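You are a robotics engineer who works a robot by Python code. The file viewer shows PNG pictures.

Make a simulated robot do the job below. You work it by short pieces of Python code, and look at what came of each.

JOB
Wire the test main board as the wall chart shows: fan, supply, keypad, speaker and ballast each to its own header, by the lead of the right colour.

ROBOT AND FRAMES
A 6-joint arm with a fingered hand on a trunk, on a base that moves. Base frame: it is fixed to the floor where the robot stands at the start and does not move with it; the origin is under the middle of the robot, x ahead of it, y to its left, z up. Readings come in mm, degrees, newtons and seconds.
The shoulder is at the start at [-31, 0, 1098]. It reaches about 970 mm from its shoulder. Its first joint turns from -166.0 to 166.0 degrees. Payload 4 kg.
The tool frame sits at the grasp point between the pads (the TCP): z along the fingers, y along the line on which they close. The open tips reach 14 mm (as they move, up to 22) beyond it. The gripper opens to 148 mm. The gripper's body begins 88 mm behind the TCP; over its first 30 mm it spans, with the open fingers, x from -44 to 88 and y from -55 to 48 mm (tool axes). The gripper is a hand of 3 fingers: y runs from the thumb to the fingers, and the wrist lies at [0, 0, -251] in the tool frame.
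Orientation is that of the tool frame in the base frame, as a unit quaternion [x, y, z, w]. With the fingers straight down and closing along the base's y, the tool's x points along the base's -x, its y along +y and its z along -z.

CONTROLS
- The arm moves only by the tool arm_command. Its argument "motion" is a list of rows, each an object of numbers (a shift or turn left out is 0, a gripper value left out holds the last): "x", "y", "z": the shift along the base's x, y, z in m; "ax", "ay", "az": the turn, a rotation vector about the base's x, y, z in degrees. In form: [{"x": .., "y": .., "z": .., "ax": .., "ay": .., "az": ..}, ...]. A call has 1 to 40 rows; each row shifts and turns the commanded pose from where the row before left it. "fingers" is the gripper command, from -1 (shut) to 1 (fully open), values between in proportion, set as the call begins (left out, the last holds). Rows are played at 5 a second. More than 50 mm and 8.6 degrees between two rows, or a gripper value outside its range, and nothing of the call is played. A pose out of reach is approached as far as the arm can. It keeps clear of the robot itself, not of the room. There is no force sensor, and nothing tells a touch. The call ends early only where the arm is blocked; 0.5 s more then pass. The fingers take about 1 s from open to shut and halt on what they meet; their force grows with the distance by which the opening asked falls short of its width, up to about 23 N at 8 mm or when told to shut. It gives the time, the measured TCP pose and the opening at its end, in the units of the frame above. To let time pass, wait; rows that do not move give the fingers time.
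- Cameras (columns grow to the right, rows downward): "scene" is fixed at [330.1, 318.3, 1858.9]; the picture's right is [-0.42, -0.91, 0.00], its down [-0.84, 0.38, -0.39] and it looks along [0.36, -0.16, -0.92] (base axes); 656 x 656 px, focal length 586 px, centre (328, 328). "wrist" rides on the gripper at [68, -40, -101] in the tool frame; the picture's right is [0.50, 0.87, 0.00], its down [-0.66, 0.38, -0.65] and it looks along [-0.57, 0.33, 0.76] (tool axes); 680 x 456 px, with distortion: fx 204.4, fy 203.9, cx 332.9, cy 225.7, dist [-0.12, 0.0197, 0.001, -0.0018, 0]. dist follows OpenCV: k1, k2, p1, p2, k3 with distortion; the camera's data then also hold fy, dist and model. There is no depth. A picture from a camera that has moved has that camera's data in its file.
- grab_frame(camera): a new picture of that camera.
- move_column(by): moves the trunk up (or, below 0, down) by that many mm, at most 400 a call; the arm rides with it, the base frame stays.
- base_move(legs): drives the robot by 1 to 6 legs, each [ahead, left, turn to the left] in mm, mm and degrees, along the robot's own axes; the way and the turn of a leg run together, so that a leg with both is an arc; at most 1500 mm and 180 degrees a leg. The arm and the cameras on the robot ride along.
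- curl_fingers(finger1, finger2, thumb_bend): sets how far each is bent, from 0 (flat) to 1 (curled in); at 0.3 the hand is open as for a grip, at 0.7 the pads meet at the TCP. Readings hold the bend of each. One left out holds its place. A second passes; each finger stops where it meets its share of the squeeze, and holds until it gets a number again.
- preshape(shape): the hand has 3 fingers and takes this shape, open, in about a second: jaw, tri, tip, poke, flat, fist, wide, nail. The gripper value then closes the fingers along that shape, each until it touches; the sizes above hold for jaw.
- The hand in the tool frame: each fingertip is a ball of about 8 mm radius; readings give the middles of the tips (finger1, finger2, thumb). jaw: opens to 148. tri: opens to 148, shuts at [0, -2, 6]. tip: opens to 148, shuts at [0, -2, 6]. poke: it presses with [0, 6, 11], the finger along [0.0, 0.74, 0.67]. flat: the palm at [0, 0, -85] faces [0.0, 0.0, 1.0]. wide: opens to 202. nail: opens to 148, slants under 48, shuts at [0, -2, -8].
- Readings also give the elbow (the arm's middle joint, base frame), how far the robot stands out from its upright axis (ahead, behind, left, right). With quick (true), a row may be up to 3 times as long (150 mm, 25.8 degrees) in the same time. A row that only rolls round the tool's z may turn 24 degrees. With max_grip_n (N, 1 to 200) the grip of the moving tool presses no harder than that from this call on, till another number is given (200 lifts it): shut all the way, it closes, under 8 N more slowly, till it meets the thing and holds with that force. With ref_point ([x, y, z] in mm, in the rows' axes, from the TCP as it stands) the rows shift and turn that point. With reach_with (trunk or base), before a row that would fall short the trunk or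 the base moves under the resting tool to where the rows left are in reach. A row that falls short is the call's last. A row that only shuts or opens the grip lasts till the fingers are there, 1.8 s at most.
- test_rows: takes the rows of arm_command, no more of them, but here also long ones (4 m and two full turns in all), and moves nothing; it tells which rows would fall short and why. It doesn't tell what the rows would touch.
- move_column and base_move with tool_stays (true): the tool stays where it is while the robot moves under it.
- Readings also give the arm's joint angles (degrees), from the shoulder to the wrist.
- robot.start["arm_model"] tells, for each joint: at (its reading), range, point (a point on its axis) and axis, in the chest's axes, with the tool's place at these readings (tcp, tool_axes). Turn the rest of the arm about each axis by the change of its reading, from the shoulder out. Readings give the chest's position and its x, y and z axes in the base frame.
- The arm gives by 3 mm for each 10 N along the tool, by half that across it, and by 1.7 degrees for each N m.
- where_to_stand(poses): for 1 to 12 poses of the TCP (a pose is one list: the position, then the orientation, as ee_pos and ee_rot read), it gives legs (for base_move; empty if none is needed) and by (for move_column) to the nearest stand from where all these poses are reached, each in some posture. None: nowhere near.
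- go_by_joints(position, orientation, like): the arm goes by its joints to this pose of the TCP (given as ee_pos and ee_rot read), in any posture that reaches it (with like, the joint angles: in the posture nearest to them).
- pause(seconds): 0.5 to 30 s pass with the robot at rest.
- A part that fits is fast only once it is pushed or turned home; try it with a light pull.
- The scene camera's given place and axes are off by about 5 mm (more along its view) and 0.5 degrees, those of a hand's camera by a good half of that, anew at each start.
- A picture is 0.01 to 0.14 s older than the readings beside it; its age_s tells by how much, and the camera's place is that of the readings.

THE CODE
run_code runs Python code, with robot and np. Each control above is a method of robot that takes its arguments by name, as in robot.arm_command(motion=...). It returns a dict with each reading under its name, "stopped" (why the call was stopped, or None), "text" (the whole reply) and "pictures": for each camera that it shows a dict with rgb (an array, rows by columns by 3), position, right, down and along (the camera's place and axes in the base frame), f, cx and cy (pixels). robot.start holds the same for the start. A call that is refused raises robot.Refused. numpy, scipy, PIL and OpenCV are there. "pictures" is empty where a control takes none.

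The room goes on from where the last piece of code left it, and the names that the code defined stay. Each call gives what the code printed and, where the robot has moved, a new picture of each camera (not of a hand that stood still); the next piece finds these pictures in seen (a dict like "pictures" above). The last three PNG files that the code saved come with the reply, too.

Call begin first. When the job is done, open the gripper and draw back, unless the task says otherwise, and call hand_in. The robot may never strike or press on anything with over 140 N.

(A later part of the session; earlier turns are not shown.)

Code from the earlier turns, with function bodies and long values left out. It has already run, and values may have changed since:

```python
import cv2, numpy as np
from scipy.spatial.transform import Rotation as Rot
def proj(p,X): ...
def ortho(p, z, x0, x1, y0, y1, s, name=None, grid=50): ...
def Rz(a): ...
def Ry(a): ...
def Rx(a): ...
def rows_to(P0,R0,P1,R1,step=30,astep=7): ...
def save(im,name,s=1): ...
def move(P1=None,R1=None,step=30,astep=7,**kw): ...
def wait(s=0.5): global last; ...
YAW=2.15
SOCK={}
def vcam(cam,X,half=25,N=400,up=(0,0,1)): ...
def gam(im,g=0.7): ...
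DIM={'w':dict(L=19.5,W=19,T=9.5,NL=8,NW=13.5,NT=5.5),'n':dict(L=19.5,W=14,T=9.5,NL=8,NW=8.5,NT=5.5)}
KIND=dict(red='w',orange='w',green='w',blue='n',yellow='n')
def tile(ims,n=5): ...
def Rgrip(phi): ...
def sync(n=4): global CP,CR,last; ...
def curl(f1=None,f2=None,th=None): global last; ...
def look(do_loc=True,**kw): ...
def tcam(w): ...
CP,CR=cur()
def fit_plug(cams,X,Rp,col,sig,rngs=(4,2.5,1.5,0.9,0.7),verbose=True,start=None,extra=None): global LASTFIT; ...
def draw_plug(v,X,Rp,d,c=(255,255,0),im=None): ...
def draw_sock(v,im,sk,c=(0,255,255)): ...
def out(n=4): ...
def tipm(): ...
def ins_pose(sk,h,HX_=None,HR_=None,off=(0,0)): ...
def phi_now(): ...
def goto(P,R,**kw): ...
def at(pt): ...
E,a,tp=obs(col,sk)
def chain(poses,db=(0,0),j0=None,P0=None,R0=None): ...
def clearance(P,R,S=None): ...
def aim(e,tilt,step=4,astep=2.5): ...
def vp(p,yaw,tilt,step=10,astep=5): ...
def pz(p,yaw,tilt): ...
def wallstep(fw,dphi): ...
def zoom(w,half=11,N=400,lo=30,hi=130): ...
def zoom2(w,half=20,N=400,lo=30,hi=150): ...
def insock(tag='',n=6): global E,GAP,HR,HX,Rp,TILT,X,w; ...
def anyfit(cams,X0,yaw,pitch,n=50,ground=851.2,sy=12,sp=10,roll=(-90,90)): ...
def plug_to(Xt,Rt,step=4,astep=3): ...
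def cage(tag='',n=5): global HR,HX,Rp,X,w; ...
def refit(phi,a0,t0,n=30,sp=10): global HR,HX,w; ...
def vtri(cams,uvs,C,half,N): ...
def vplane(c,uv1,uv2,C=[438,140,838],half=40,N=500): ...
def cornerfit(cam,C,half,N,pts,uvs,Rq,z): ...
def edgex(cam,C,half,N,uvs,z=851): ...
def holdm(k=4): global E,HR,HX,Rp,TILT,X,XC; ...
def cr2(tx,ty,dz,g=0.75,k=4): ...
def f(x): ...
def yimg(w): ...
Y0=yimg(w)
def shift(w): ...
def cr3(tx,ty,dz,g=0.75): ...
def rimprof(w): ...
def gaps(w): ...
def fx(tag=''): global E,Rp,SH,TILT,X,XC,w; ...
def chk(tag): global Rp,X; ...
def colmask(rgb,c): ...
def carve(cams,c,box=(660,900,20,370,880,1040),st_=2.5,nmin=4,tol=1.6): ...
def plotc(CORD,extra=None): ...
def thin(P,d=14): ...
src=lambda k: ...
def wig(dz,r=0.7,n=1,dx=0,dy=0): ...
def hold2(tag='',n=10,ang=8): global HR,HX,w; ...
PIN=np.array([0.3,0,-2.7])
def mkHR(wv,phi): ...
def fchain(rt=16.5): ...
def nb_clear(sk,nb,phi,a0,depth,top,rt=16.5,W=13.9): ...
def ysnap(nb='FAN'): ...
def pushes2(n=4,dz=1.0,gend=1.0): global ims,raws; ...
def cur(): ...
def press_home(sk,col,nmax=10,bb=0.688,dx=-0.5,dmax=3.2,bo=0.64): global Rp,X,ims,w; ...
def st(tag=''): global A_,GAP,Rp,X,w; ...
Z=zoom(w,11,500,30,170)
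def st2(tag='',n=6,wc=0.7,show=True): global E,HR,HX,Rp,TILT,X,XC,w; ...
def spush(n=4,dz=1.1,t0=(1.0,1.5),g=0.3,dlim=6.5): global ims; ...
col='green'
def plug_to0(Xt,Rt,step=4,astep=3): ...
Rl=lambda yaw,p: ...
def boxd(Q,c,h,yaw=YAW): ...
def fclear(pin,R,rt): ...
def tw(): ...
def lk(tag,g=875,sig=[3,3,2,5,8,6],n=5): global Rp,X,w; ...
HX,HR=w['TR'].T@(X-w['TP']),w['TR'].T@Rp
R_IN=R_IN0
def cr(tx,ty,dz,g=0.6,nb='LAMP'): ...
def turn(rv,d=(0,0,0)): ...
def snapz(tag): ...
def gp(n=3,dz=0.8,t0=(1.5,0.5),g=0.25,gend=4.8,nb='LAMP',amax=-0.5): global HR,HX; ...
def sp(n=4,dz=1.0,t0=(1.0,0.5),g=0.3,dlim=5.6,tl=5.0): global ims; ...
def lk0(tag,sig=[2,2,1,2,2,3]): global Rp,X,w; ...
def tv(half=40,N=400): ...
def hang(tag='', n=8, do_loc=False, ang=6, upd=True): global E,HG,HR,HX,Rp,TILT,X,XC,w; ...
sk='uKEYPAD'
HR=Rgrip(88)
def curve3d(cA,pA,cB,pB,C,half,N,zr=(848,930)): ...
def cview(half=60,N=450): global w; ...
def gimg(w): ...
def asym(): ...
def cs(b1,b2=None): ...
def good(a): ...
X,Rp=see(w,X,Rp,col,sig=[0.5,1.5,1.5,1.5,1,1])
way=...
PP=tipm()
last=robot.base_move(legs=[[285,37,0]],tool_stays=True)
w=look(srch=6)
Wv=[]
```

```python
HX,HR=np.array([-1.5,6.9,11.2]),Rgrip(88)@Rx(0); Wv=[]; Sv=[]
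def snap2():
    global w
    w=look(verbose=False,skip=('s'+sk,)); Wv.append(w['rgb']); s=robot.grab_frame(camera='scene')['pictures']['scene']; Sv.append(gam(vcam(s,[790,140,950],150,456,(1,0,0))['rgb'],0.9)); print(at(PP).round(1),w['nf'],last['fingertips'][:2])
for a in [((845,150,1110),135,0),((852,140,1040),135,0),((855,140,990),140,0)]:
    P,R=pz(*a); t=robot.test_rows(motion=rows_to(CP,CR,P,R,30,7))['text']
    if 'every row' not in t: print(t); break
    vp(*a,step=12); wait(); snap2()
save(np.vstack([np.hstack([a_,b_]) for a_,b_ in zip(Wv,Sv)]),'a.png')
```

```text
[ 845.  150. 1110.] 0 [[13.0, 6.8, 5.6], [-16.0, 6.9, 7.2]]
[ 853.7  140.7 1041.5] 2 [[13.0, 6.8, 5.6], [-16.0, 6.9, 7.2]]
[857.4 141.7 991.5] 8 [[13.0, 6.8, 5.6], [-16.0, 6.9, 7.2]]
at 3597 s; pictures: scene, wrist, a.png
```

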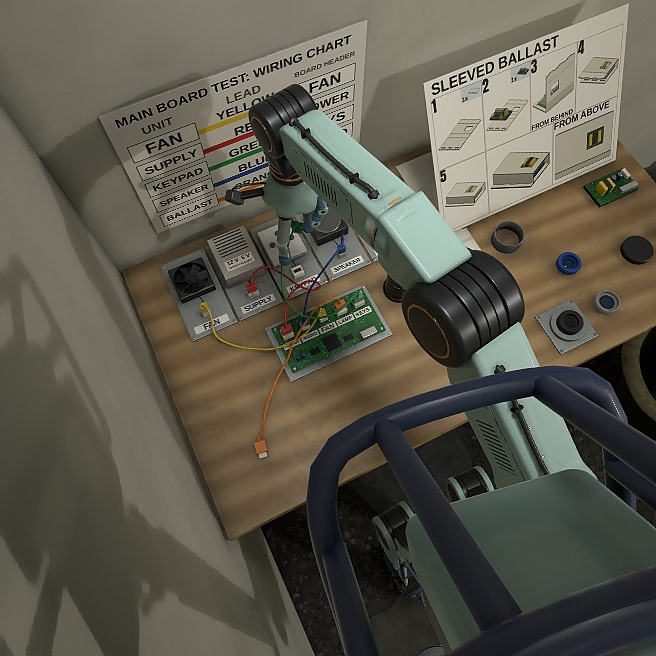

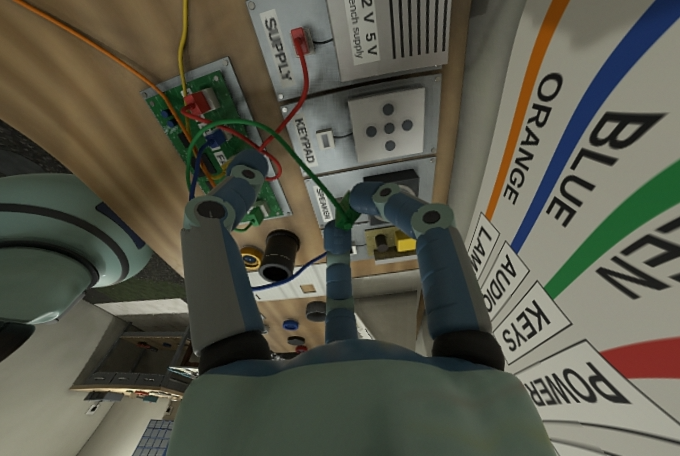

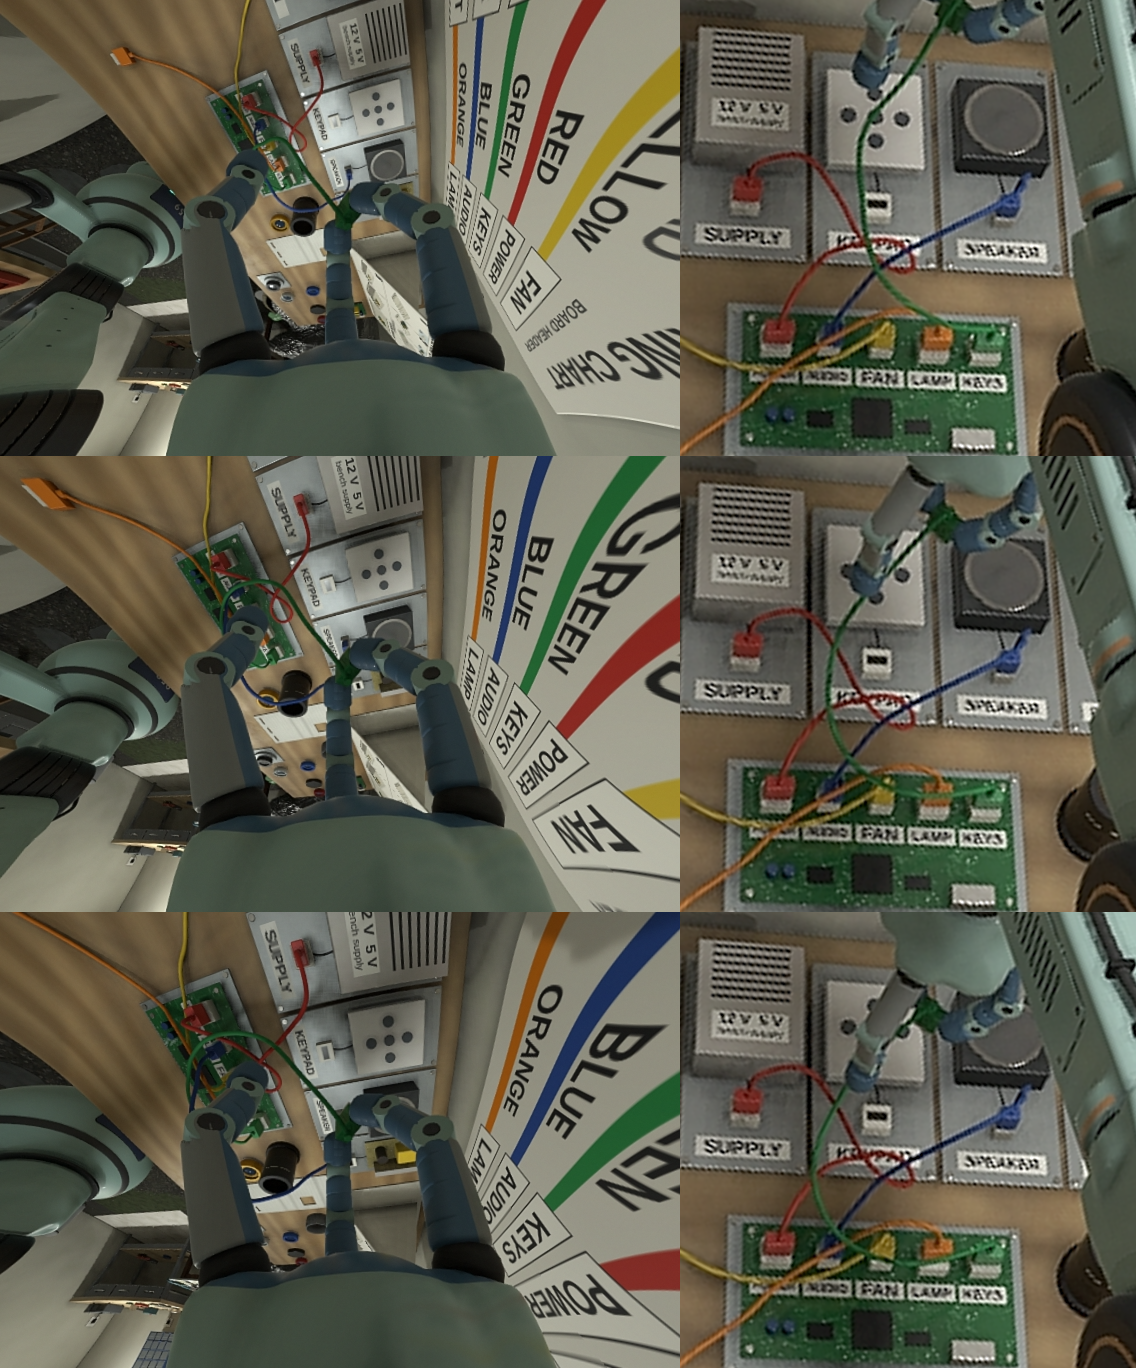

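```python
Wv=[]; Sv=[]; Zv=[]
for a in [((850,152,980),182,2),((848,153,945),182,2),((845,154,918),182,2)]:
    vp(*a,step=8); wait(); snap2(); Zv.append(gam(vcam(w['cam'],SOCK[sk]+[-10,0,20],75,456)['rgb'],0.8))
save(np.vstack([np.hstack([a_,b_]) for a_,b_ in zip(Wv,Zv)]),'a.png')
```

```text
[850.  152.2 979.6] 6 [[13.0, 6.8, 5.6], [-16.0, 6.9, 7.2]]
[845.9 153.  945.8] 28 [[13.0, 6.8, 5.6], [-16.0, 6.9, 7.2]]
[844.9 153.5 917.4] 37 [[13.0, 6.8, 5.6], [-16.0, 6.9, 7.2]]
at 3603 s; pictures: scene, wrist, a.png
```

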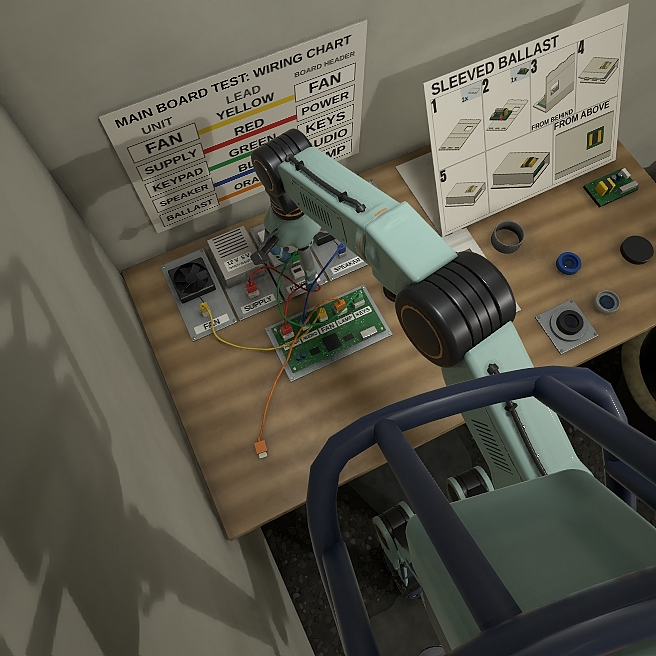

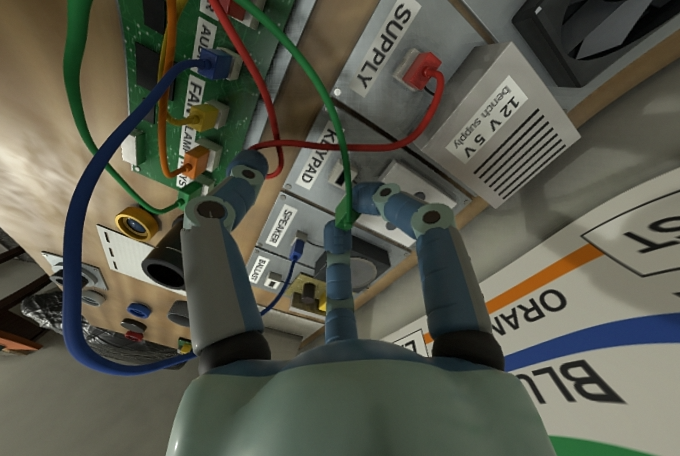

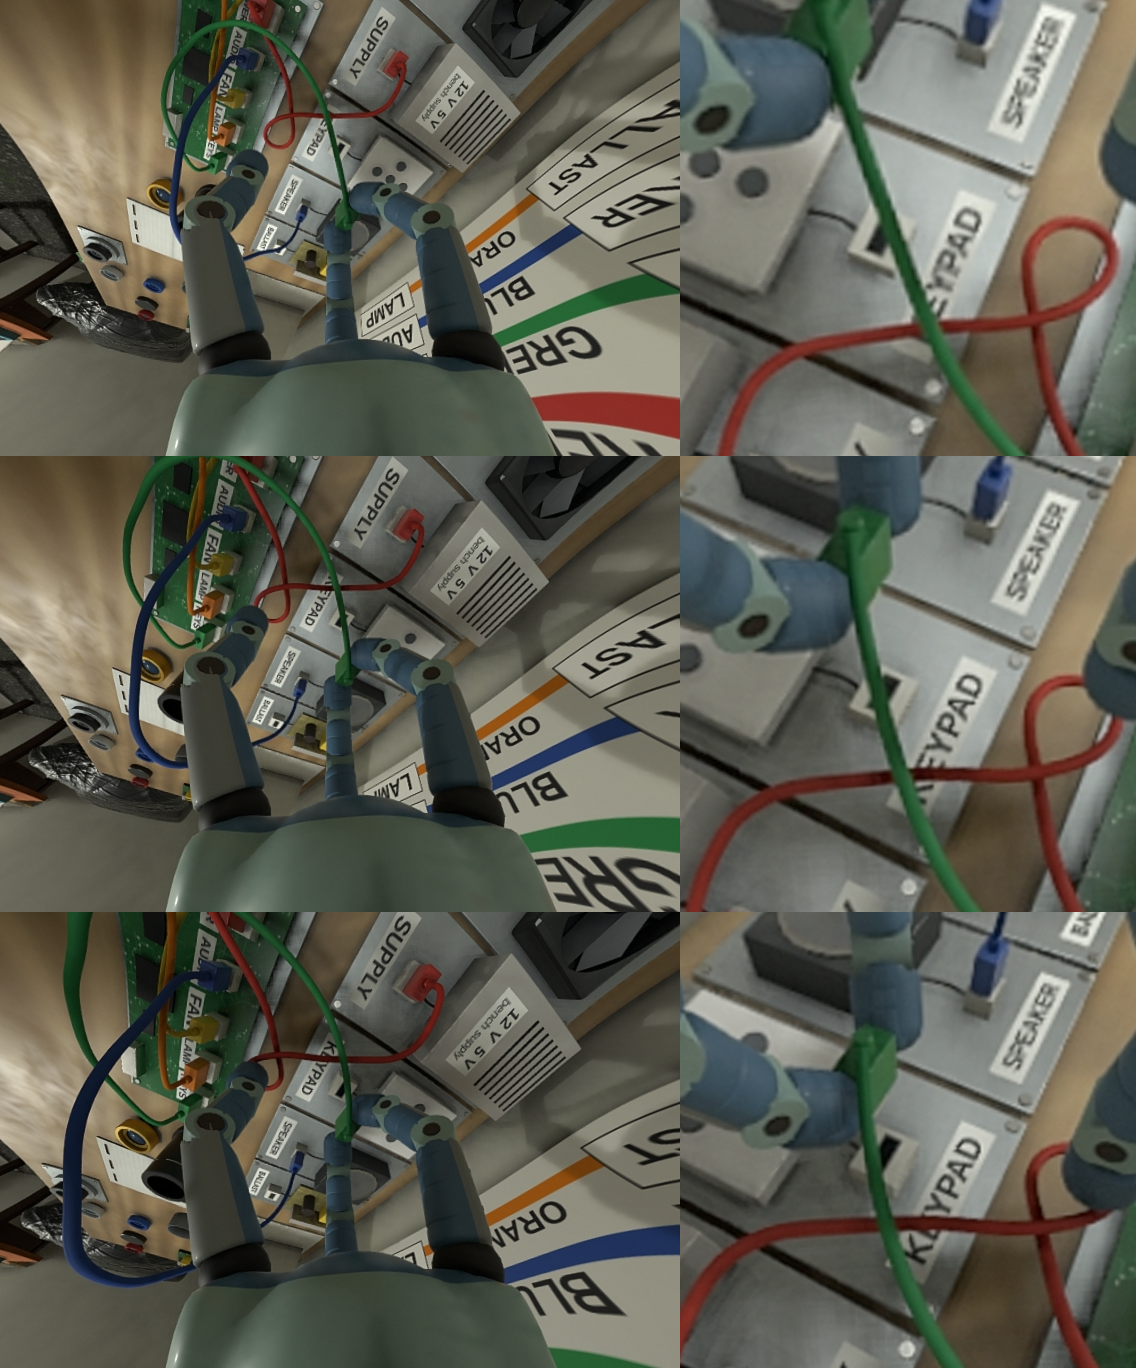

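```python
TC=[]
vp((848,153,955),182,2,step=8)
for a in [((848,150,960),152,2),((848,140,962),146,2),((852,128,964),146,8),((846,160,966),142,-4)]:
    vp(*a,step=8); wait(); w=look(verbose=False); TC.append(tcam(w)); print(last['fingertips'][:2])
mt=tipm(); tp=np.array(last['fingertips'][:2]); res=[]; rs=np.random.RandomState(0)
for i in range(12):
    R1=Rgrip(88)@Rot.from_rotvec(rs.randn(3)*2,degrees=True).as_matrix(); X1=mt-R1@(np.array([-4.5,0,0])+rs.randn(3)*[1.3,0.2,0.6])
    X2,R2=fit_plug(TC,X1,R1,col,[2,2,2,3,4,3],rngs=(2,1.3,0.8,0.6),verbose=False,extra=lambda X,R:[((mt-X)@R[:,1])/0.25]); res.append((LASTFIT['inl'],X2,R2))
res.sort(key=lambda r:-r[0])
for n_,HX,HR in res[:6][::-1]: print(n_,'phi %.1f'%phi_now(),HX.round(2),HR[:,1].round(3),'nose',(HX+HR[:,0]*17.68).round(2),((tp-HX)@HR).round(1).tolist())
vs=[vcam(c,[-1.5,7,15],20,500,(0,0,-1)) for c in TC]
for v in vs: v['rgb']=gam(v['rgb'],0.7)
save(np.vstack([np.hstack([v['rgb'] for v in vs]),np.hstack([draw_plug(v,HX,HR,DIM['w']) for v in vs])]),'a.png')
```

```text
[[13.0, 6.8, 5.6], [-16.0, 6.9, 7.2]]
[[13.0, 6.8, 5.6], [-16.0, 6.9, 7.2]]
[[13.0, 6.8, 5.6], [-16.0, 6.9, 7.2]]
[[13.0, 6.8, 5.6], [-16.0, 6.9, 7.2]]
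219 phi 88.5 [-1.22  6.73 11.45] [-1.    0.02  0.06] nose [-0.23  6.27 29.1 ] [[-5.0, -14.5, -0.3], [-5.1, 14.5, 0.3]]
220 phi 88.5 [-1.21  6.72 11.44] [-1.    0.02  0.06] nose [-0.22  6.25 29.08] [[-5.0, -14.5, -0.3], [-5.1, 14.5, 0.3]]
222 phi 88.6 [-1.19  6.7  11.37] [-1.    0.02  0.05] nose [-0.24  6.27 29.02] [[-5.0, -14.5, -0.3], [-5.0, 14.6, 0.2]]
222 phi 88.6 [-1.21  6.73 11.44] [-1.    0.02  0.05] nose [-0.34  6.29 29.09] [[-5.1, -14.5, -0.2], [-5.0, 14.6, 0.2]]
222 phi 88.6 [-1.19  6.7  11.36] [-1.    0.02  0.05] nose [-0.26  6.26 29.01] [[-5.0, -14.5, -0.3], [-4.9, 14.6, 0.2]]
224 phi 88.7 [-1.19  6.7  11.36] [-1.    0.02  0.05] nose [-0.32  6.29 29.02] [[-5.1, -14.4, -0.3], [-4.9, 14.6, 0.2]]
at 3611 s; pictures: scene, wrist, a.png
```

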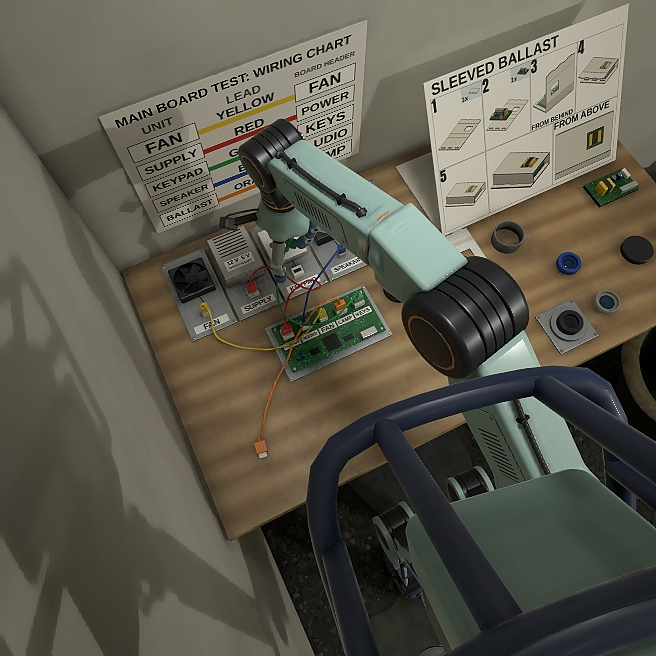

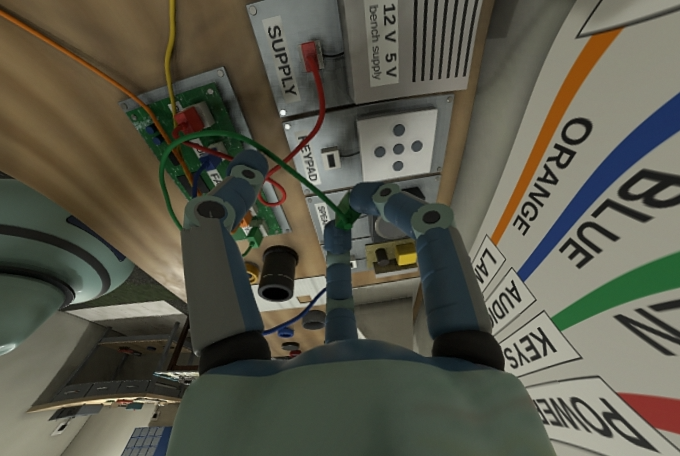

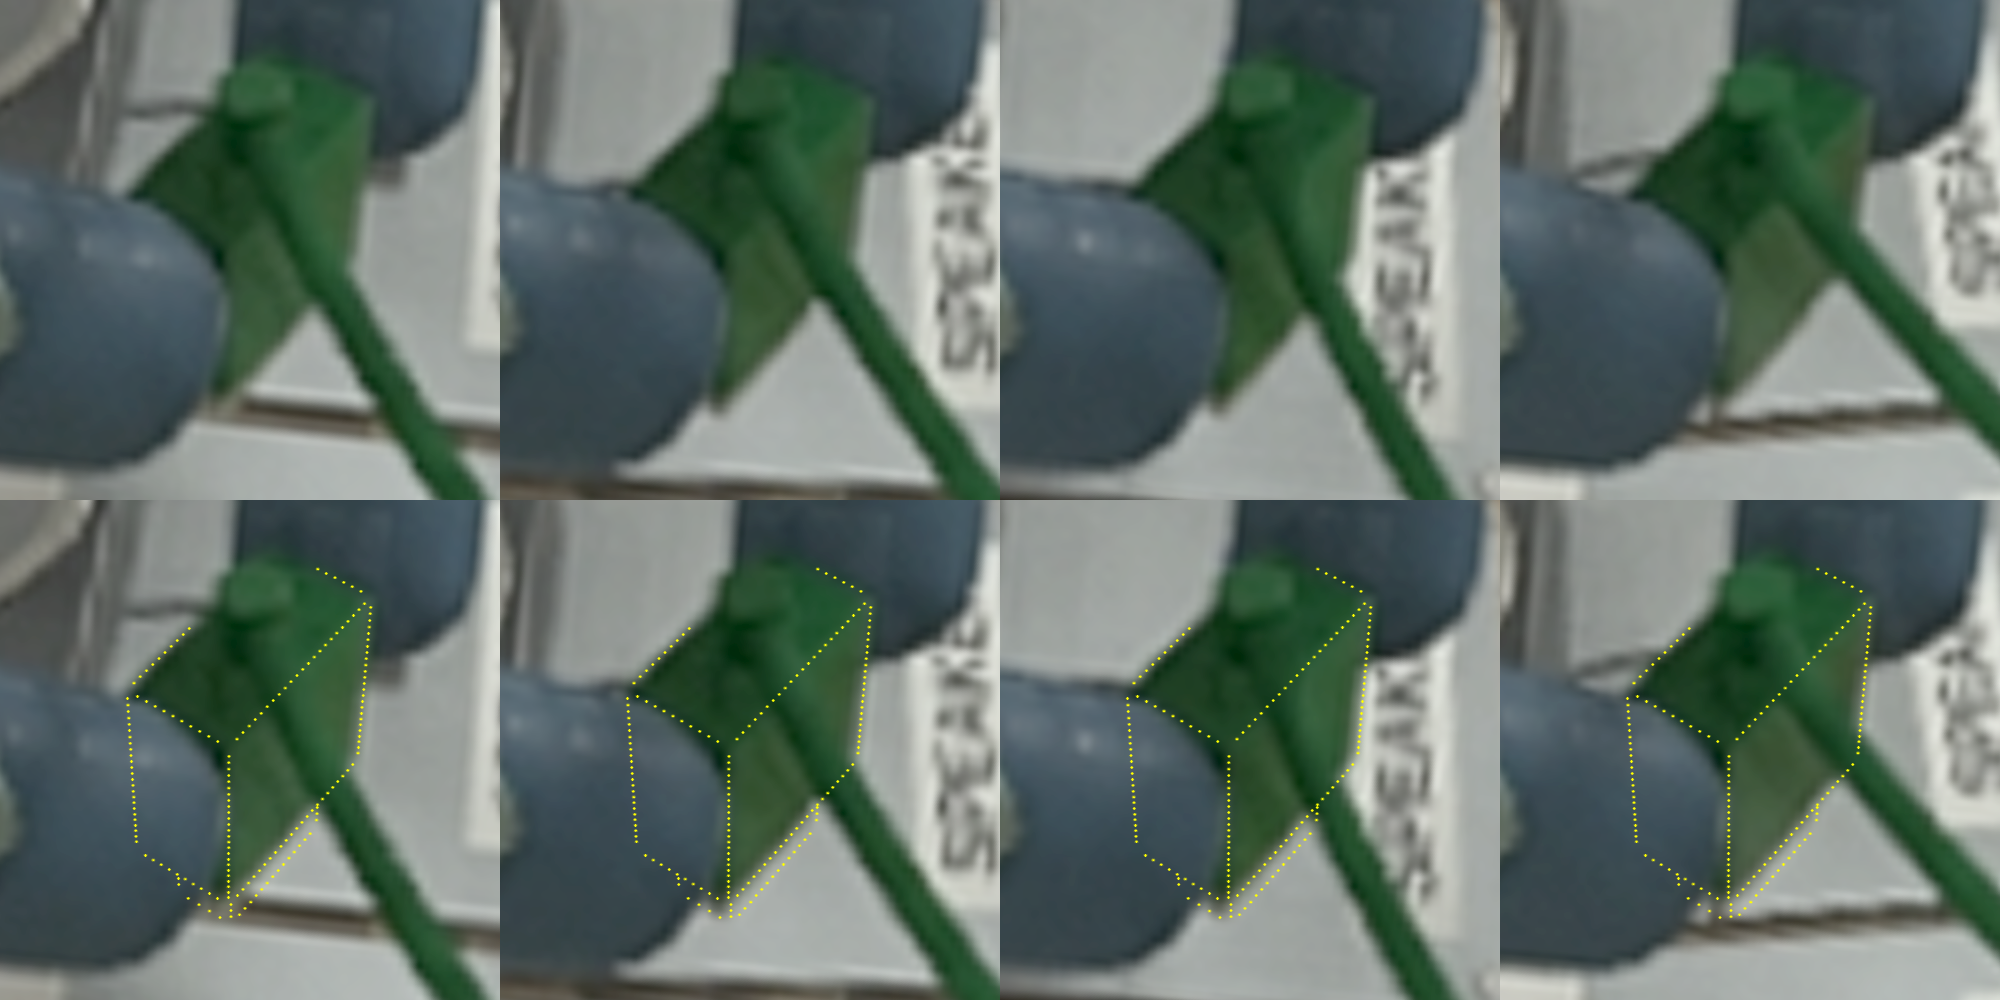

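```python
TC2=[]
for a in [((872,135,968),148,6),((880,125,968),148,10)]:
    c=clearance(*pz(*a)); print({k:round(v) for k,v in c.items()})
    if min(c.values())<20: break
    vp(*a,step=8); wait(); w=look(verbose=False); TC2.append(tcam(w)); print(last['fingertips'][:2])
vs=[vcam(c,[-1.5,7,15],17,850,(0,0,-1)) for c in TC2]
for v in vs: v['rgb']=np.clip((v['rgb'].astype(float)-10)*255/150,0,255).astype(np.uint8)
save(np.hstack([v['rgb'] for v in vs]),'a.png'); save(draw_plug(vs[-1],HX,HR,DIM['w']),'b.png')
```

```text
{'wall': 223, 'back': 46, 'tube': 149, 'ring': 241, 'supply': 94, 'sign': 200}
[[13.0, 6.8, 5.6], [-16.0, 6.9, 7.2]]
{'wall': 238, 'back': 23, 'tube': 149, 'ring': 241, 'supply': 100, 'sign': 180}
[[13.0, 6.8, 5.6], [-16.0, 6.9, 7.2]]
at 3614 s; pictures: scene, wrist, a.png, b.png
```

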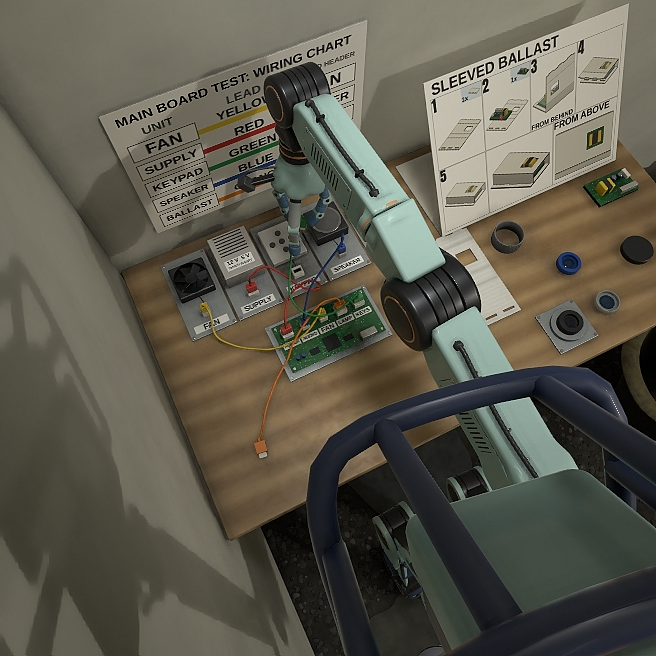

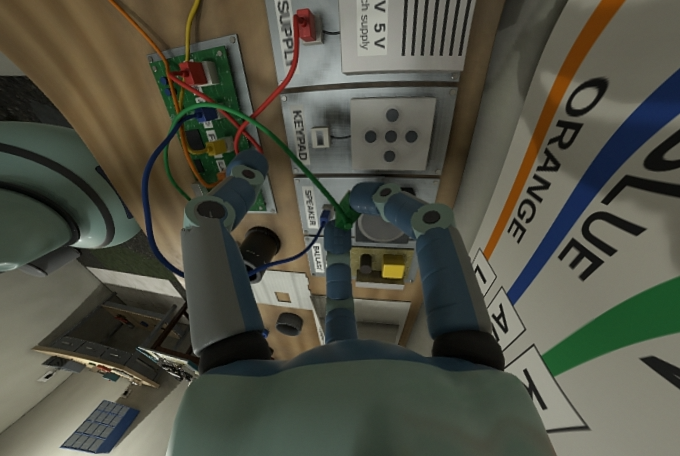

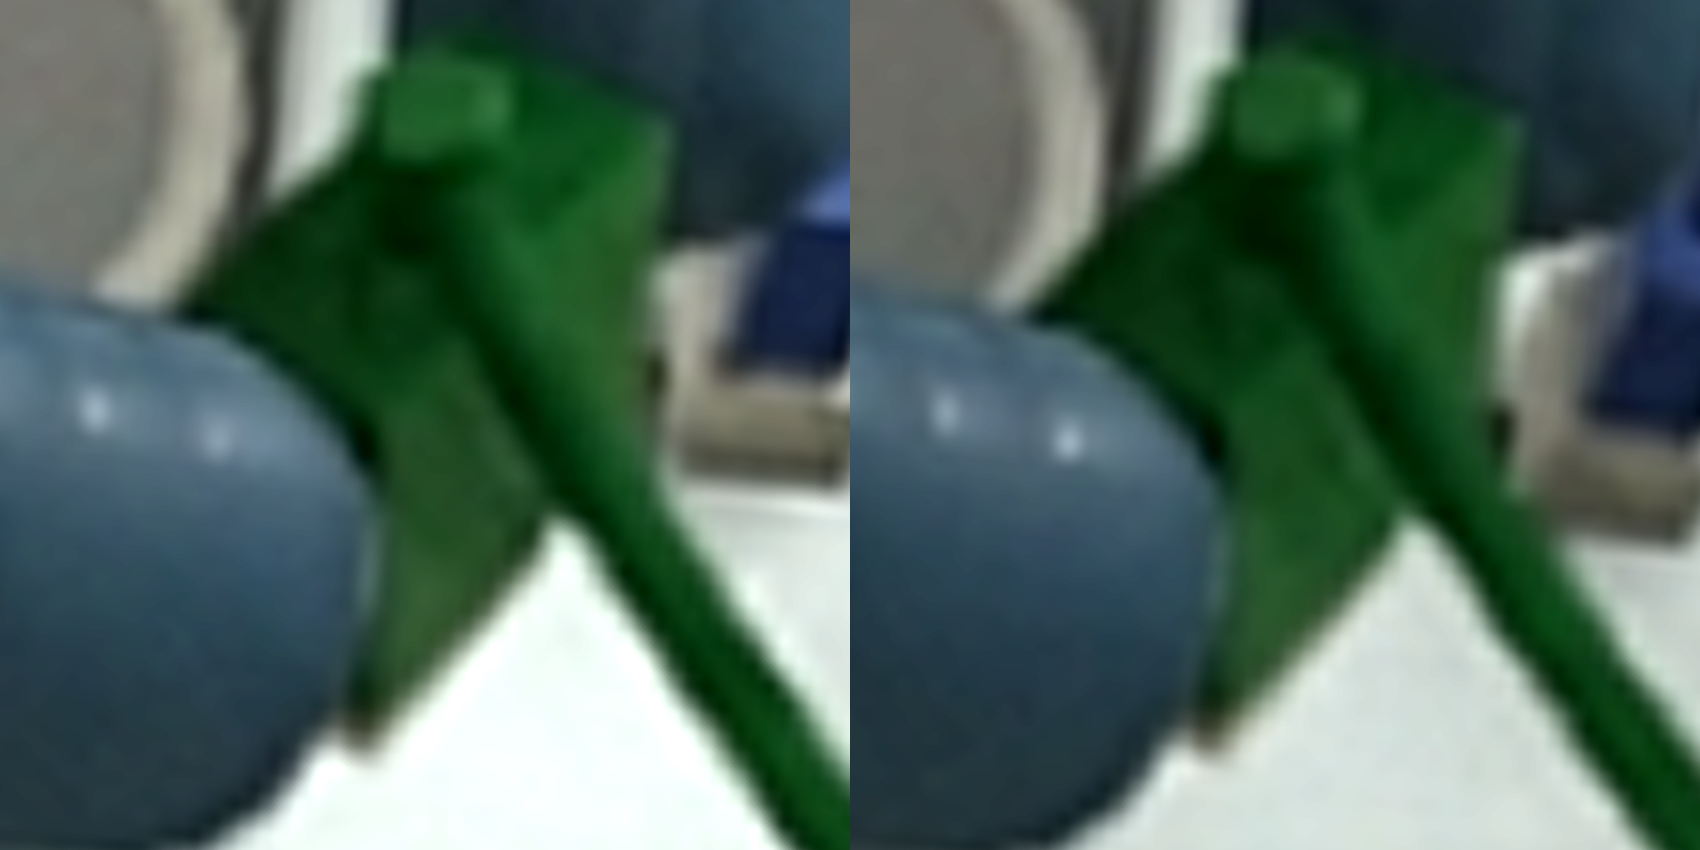

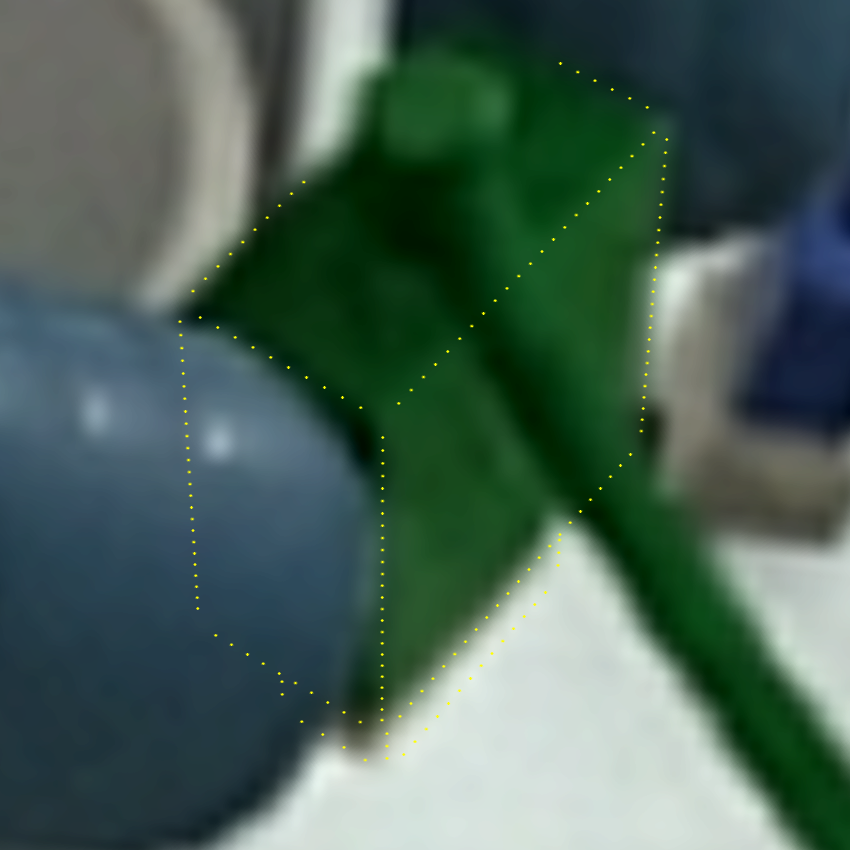

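```python
top=HX-HR[:,0]*10; HR=HR@Ry(1.0); HX=top+HR[:,0]*10; print('phi',phi_now(),(HX+HR[:,0]*17.68).round(2),R_IN.round(2))
def gmask(w):
    v=vcam(tcam(w),[-1.5,7,12],17,340,(0,0,-1)); f=v['rgb'].astype(np.float32); return cv2.GaussianBlur((f[...,1]-(f[...,0]+f[...,2])/2)/(f.sum(2)+60),(0,0),2)
def shiftg(w):
    Y=GM(w); o=[]
    for (r0,r1,c0,c1) in BOX:
        T=Y0[r0:r1,c0:c1]; m=cv2.matchTemplate(Y[r0-30:r1+30,c0-30:c1+30],T,cv2.TM_CCOEFF_NORMED); r,c=np.unravel_index(m.argmax(),m.shape); o.append(((c-30)/10,(r-30)/10))
    return np.array(o)
GM=gmask; BOX=((32,130,200,300),(130,250,215,300))
def zview(w,half=20,N=450):
    v=vcam(w['cam'],SOCK[sk]+[0,0,6],half,N); v['rgb']=np.clip((v['rgb'].astype(float)-8)*255/170,0,255).astype(np.uint8); a_=v['rgb'].copy(); o=draw_plug(v,at(HX),w['TR']@HR,DIM[KIND[col]]); draw_sock(v,o,sk); return np.vstack([a_,o])
def fg(tag=''):
    global w,E,TILT,XC,X,Rp,SH
    w=look(verbose=False,skip=('s'+sk,)); X,Rp=at(HX),w['TR']@HR; N=X+Rp[:,0]*17.68; E=Rz(-YAW)@(N-SOCK[sk]); TILT=Rot.from_matrix(Rp@R_IN.T).as_rotvec(degrees=True)
    SH=shiftg(w) if Y0 is not None else np.zeros((2,2))
    print(tag,'E',E.round(2),'tilt',TILT.round(1),'shift',SH.ravel().round(1),'d',w['d'][:3].round(1),w['nf'],last['fingertips'][:2]); Z.append(zview(w))
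Y0=None; Z=[]
vp((850,150,962),165,3,step=8); vp((847,153,940),182,2,step=8); wait(); w=look(verbose=False)
goto(*ins_pose(sk,25),step=6); wait(); fg('25')
aim((0,0,12),(0,0,0)); fg('12'); aim((0,0,5),(0,0,0)); fg('5'); Y0=GM(w)
save(tile(Z,3),'a.png')
```

```text
phi 89.65323337874067 [-0.31  6.77 29.02] [[ 0.    0.04 -1.  ]
 [ 0.   -1.   -0.04]
 [-1.    0.    0.  ]]
25 E [ 0.14  0.69 25.  ] tilt [ 0.3 -0.   0.3] shift [0. 0. 0. 0.] d [0.4 0.3 0.9] 37 [[13.0, 6.8, 5.6], [-16.0, 6.9, 7.2]]
12 E [ 1.01  0.44 11.01] tilt [-0.3 -0.2 -0.2] shift [0. 0. 0. 0.] d [ 1.3  1.  -0.1] 36 [[13.0, 6.8, 5.6], [-16.0, 6.9, 7.2]]
5 E [-0.73  0.41  5.18] tilt [ 0.3 -0.  -0.2] shift [0. 0. 0. 0.] d [0.6 1.2 0.1] 35 [[13.0, 6.8, 5.6], [-16.0, 6.9, 7.2]]
at 3622 s; pictures: scene, wrist, a.png
```

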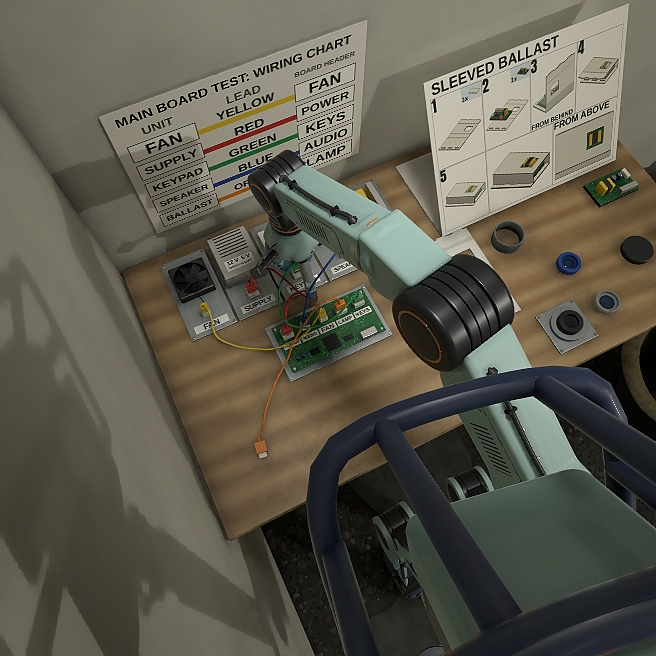

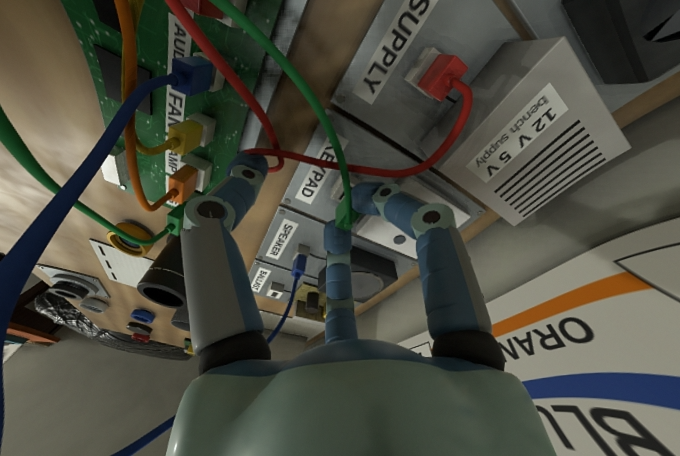

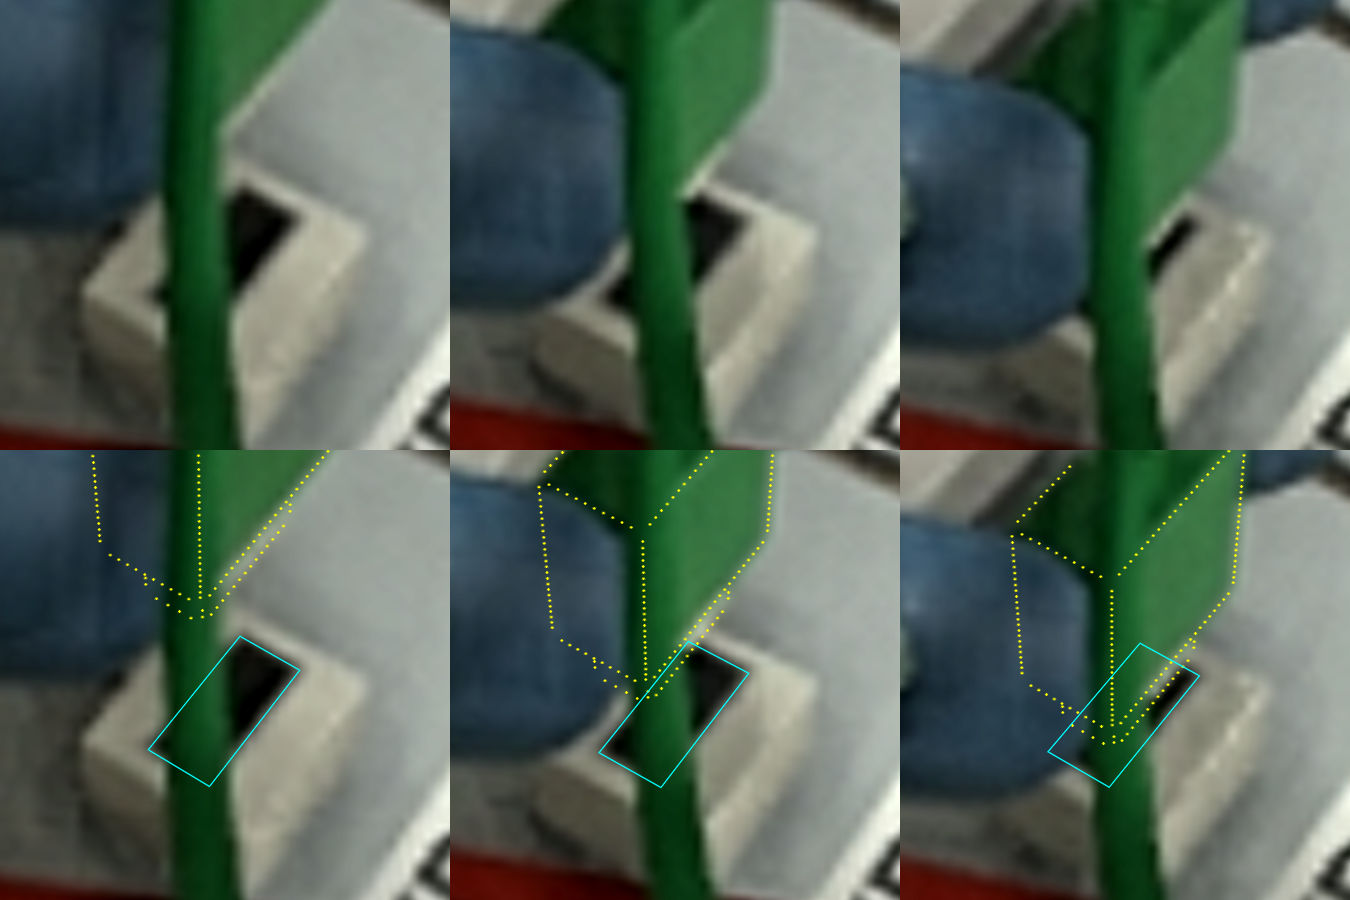

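```python
def cg(tx,ty,dz,g=0.7):
    move(CP+Rz(YAW)@[g*(tx-E[0]),g*(ty-E[1]),dz]); wait(); fg('cr')
Z=[]
for dz in (-1.6,-1.4,-1.2,-1.0):
    cg(0,0,dz)
    if np.abs(SH).max()>0.8: break
save(tile(Z,4),'a.png')
```

```text
cr E [-0.73  0.41  4.12] tilt [ 0.3 -0.  -0.2] shift [0.  0.  0.  0.1] d [0.1 1.5 0.6] 36 [[13.0, 6.8, 5.6], [-16.0, 6.9, 7.2]]
cr E [-0.7   0.44  2.59] tilt [ 0.3  0.  -0.2] shift [0.1 0.  0.  0.2] d [-0.4  1.8  0.5] 33 [[13.0, 6.8, 5.6], [-16.0, 6.9, 7.2]]
cr E [ 0.7  -0.19  1.3 ] tilt [ 0.3  0.  -0.2] shift [ 0.  -0.1  0.4  0.5] d [0.5 1.5 0.4] 32 [[13.0, 6.8, 5.6], [-16.0, 6.9, 7.2]]
cr E [ 0.6  -0.2   0.73] tilt [ 0.3 -0.  -0.2] shift [ 0.  -0.3  0.4  0.4] d [0.9 1.4 0.8] 35 [[14.9, 6.6, 6.0], [-16.0, 6.9, 7.2]]
at 3626 s; pictures: scene, wrist, a.png
```

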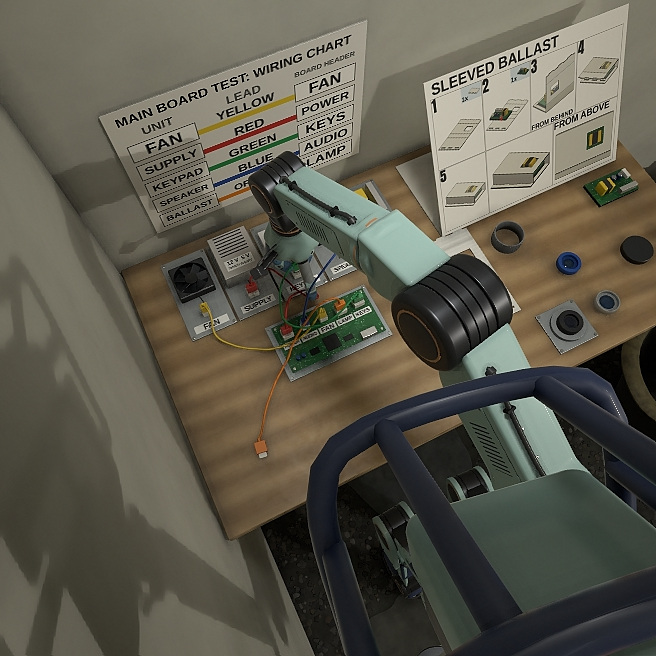

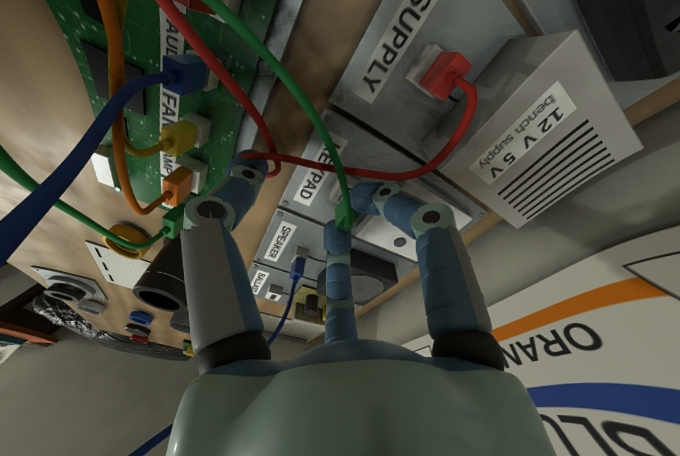

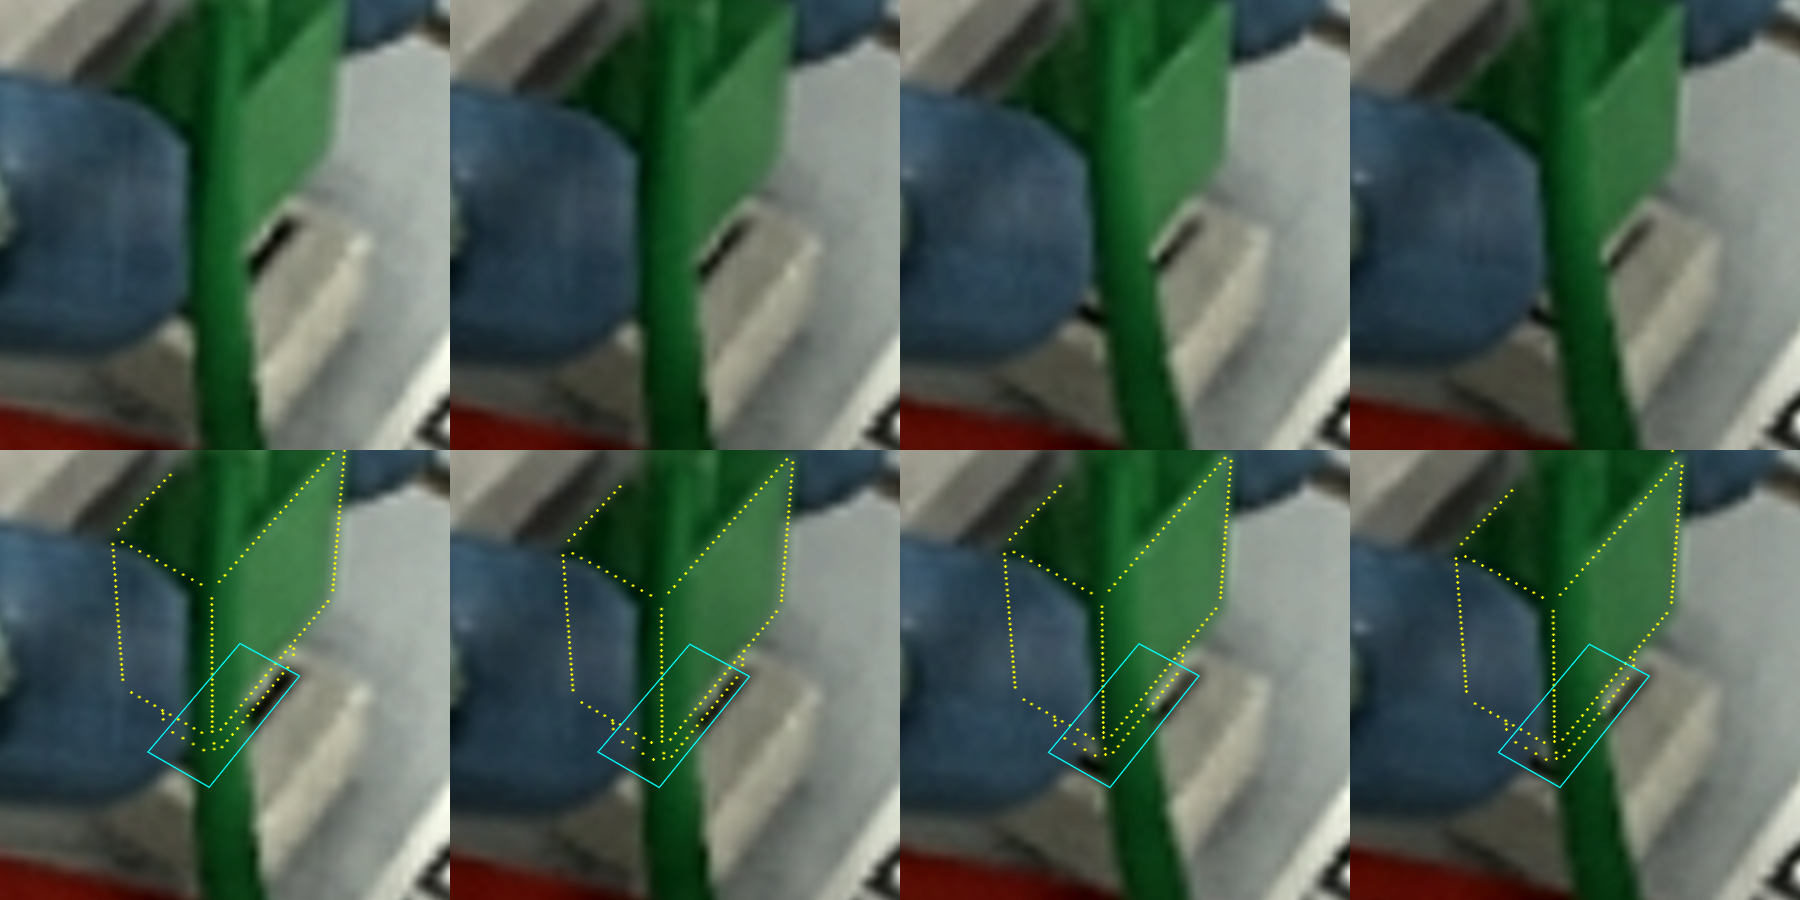

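```python
def gapw(w,yr=(-5.5,-0.9),xr=(-1.2,0.6),show=False):
    cam=w['cam']; f=cam['rgb'].astype(np.float32); L=f[...,0]*0.7+f[...,2]*0.3
    def samp(P):
        uv=proj(cam,P@Rz(YAW).T+SOCK[sk]).astype(np.float32); return cv2.remap(L,uv[:,0][None],uv[:,1][None],cv2.INTER_CUBIC)[0]
    xs=np.arange(-5,-0.4,0.25); ys=np.arange(4.0,8.6,0.25)
    px=np.mean([samp(np.c_[xs,np.full(len(xs),y),0*xs]) for y in np.arange(yr[0],yr[1],0.5)],0); py=np.mean([samp(np.c_[np.full(len(ys),x),ys,0*ys]) for x in np.arange(xr[0],xr[1],0.4)],0)
    if show: print(' x',xs[::2],'\n  ',px[::2].round(0),'\n y',ys[::2],'\n  ',py[::2].round(0))
def orim(w,s=26):
    c=SOCK[sk]; o=ortho(w['cam'],c[2],c[0]-9,c[0]+8,c[1]-10,c[1]+11,s,grid=0); o=np.clip((o.astype(float)-8)*255/140,0,255).astype(np.uint8)
    P4=np.array([[3.35,6.93,0],[3.35,-6.93,0],[-3.35,-6.93,0],[-3.35,6.93,0]])@Rz(YAW).T+c
    for p in P4: cv2.circle(o,(int((c[1]+11-p[1])*s),int((c[0]+8-p[0])*s)),3,(0,255,255),-1)
    return o
Z=[]; O=[orim(w)]; gapw(w,show=True)
for i in range(2):
    cg(0.3,-0.1,-0.9,g=0.5); O.append(orim(w)); gapw(w,show=True)
save(tile(Z,2),'a.png'); save(tile(O,3),'b.png')
```

```text
x [-5.  -4.5 -4.  -3.5 -3.  -2.5 -2.  -1.5 -1.  -0.5] 
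   [85. 83. 74. 54. 38. 46. 68. 68. 51. 37.] 
 y [4.  4.5 5.  5.5 6.  6.5 7.  7.5 8.  8.5] 
   [24. 35. 44. 43. 28. 18. 27. 48. 64. 69.]
cr E [ 0.44 -0.17  0.05] tilt [ 0.3 -0.  -0.2] shift [ 0.1 -0.3  0.4  0.3] d [0.9 1.4 1.1] 34 [[14.9, 6.6, 6.0], [-16.0, 6.9, 7.2]]
 x [-5.  -4.5 -4.  -3.5 -3.  -2.5 -2.  -1.5 -1.  -0.5] 
   [79. 77. 68. 51. 39. 49. 63. 56. 41. 32.] 
 y [4.  4.5 5.  5.5 6.  6.5 7.  7.5 8.  8.5] 
   [19. 29. 37. 38. 29. 22. 29. 47. 60. 61.]
cr E [ 0.4  -0.05 -0.58] tilt [ 0.3 -0.1 -0.1] shift [ 0.2 -0.5  0.4  0.3] d [0.9 1.4 1.3] 33 [[14.9, 6.6, 6.0], [-16.0, 6.9, 7.2]]
 x [-5.  -4.5 -4.  -3.5 -3.  -2.5 -2.  -1.5 -1.  -0.5] 
   [86. 84. 75. 56. 44. 51. 60. 53. 41. 34.] 
 y [4.  4.5 5.  5.5 6.  6.5 7.  7.5 8.  8.5] 
   [22. 31. 39. 42. 38. 34. 38. 48. 58. 62.]
at 3628 s; pictures: scene, wrist, a.png, b.png
```

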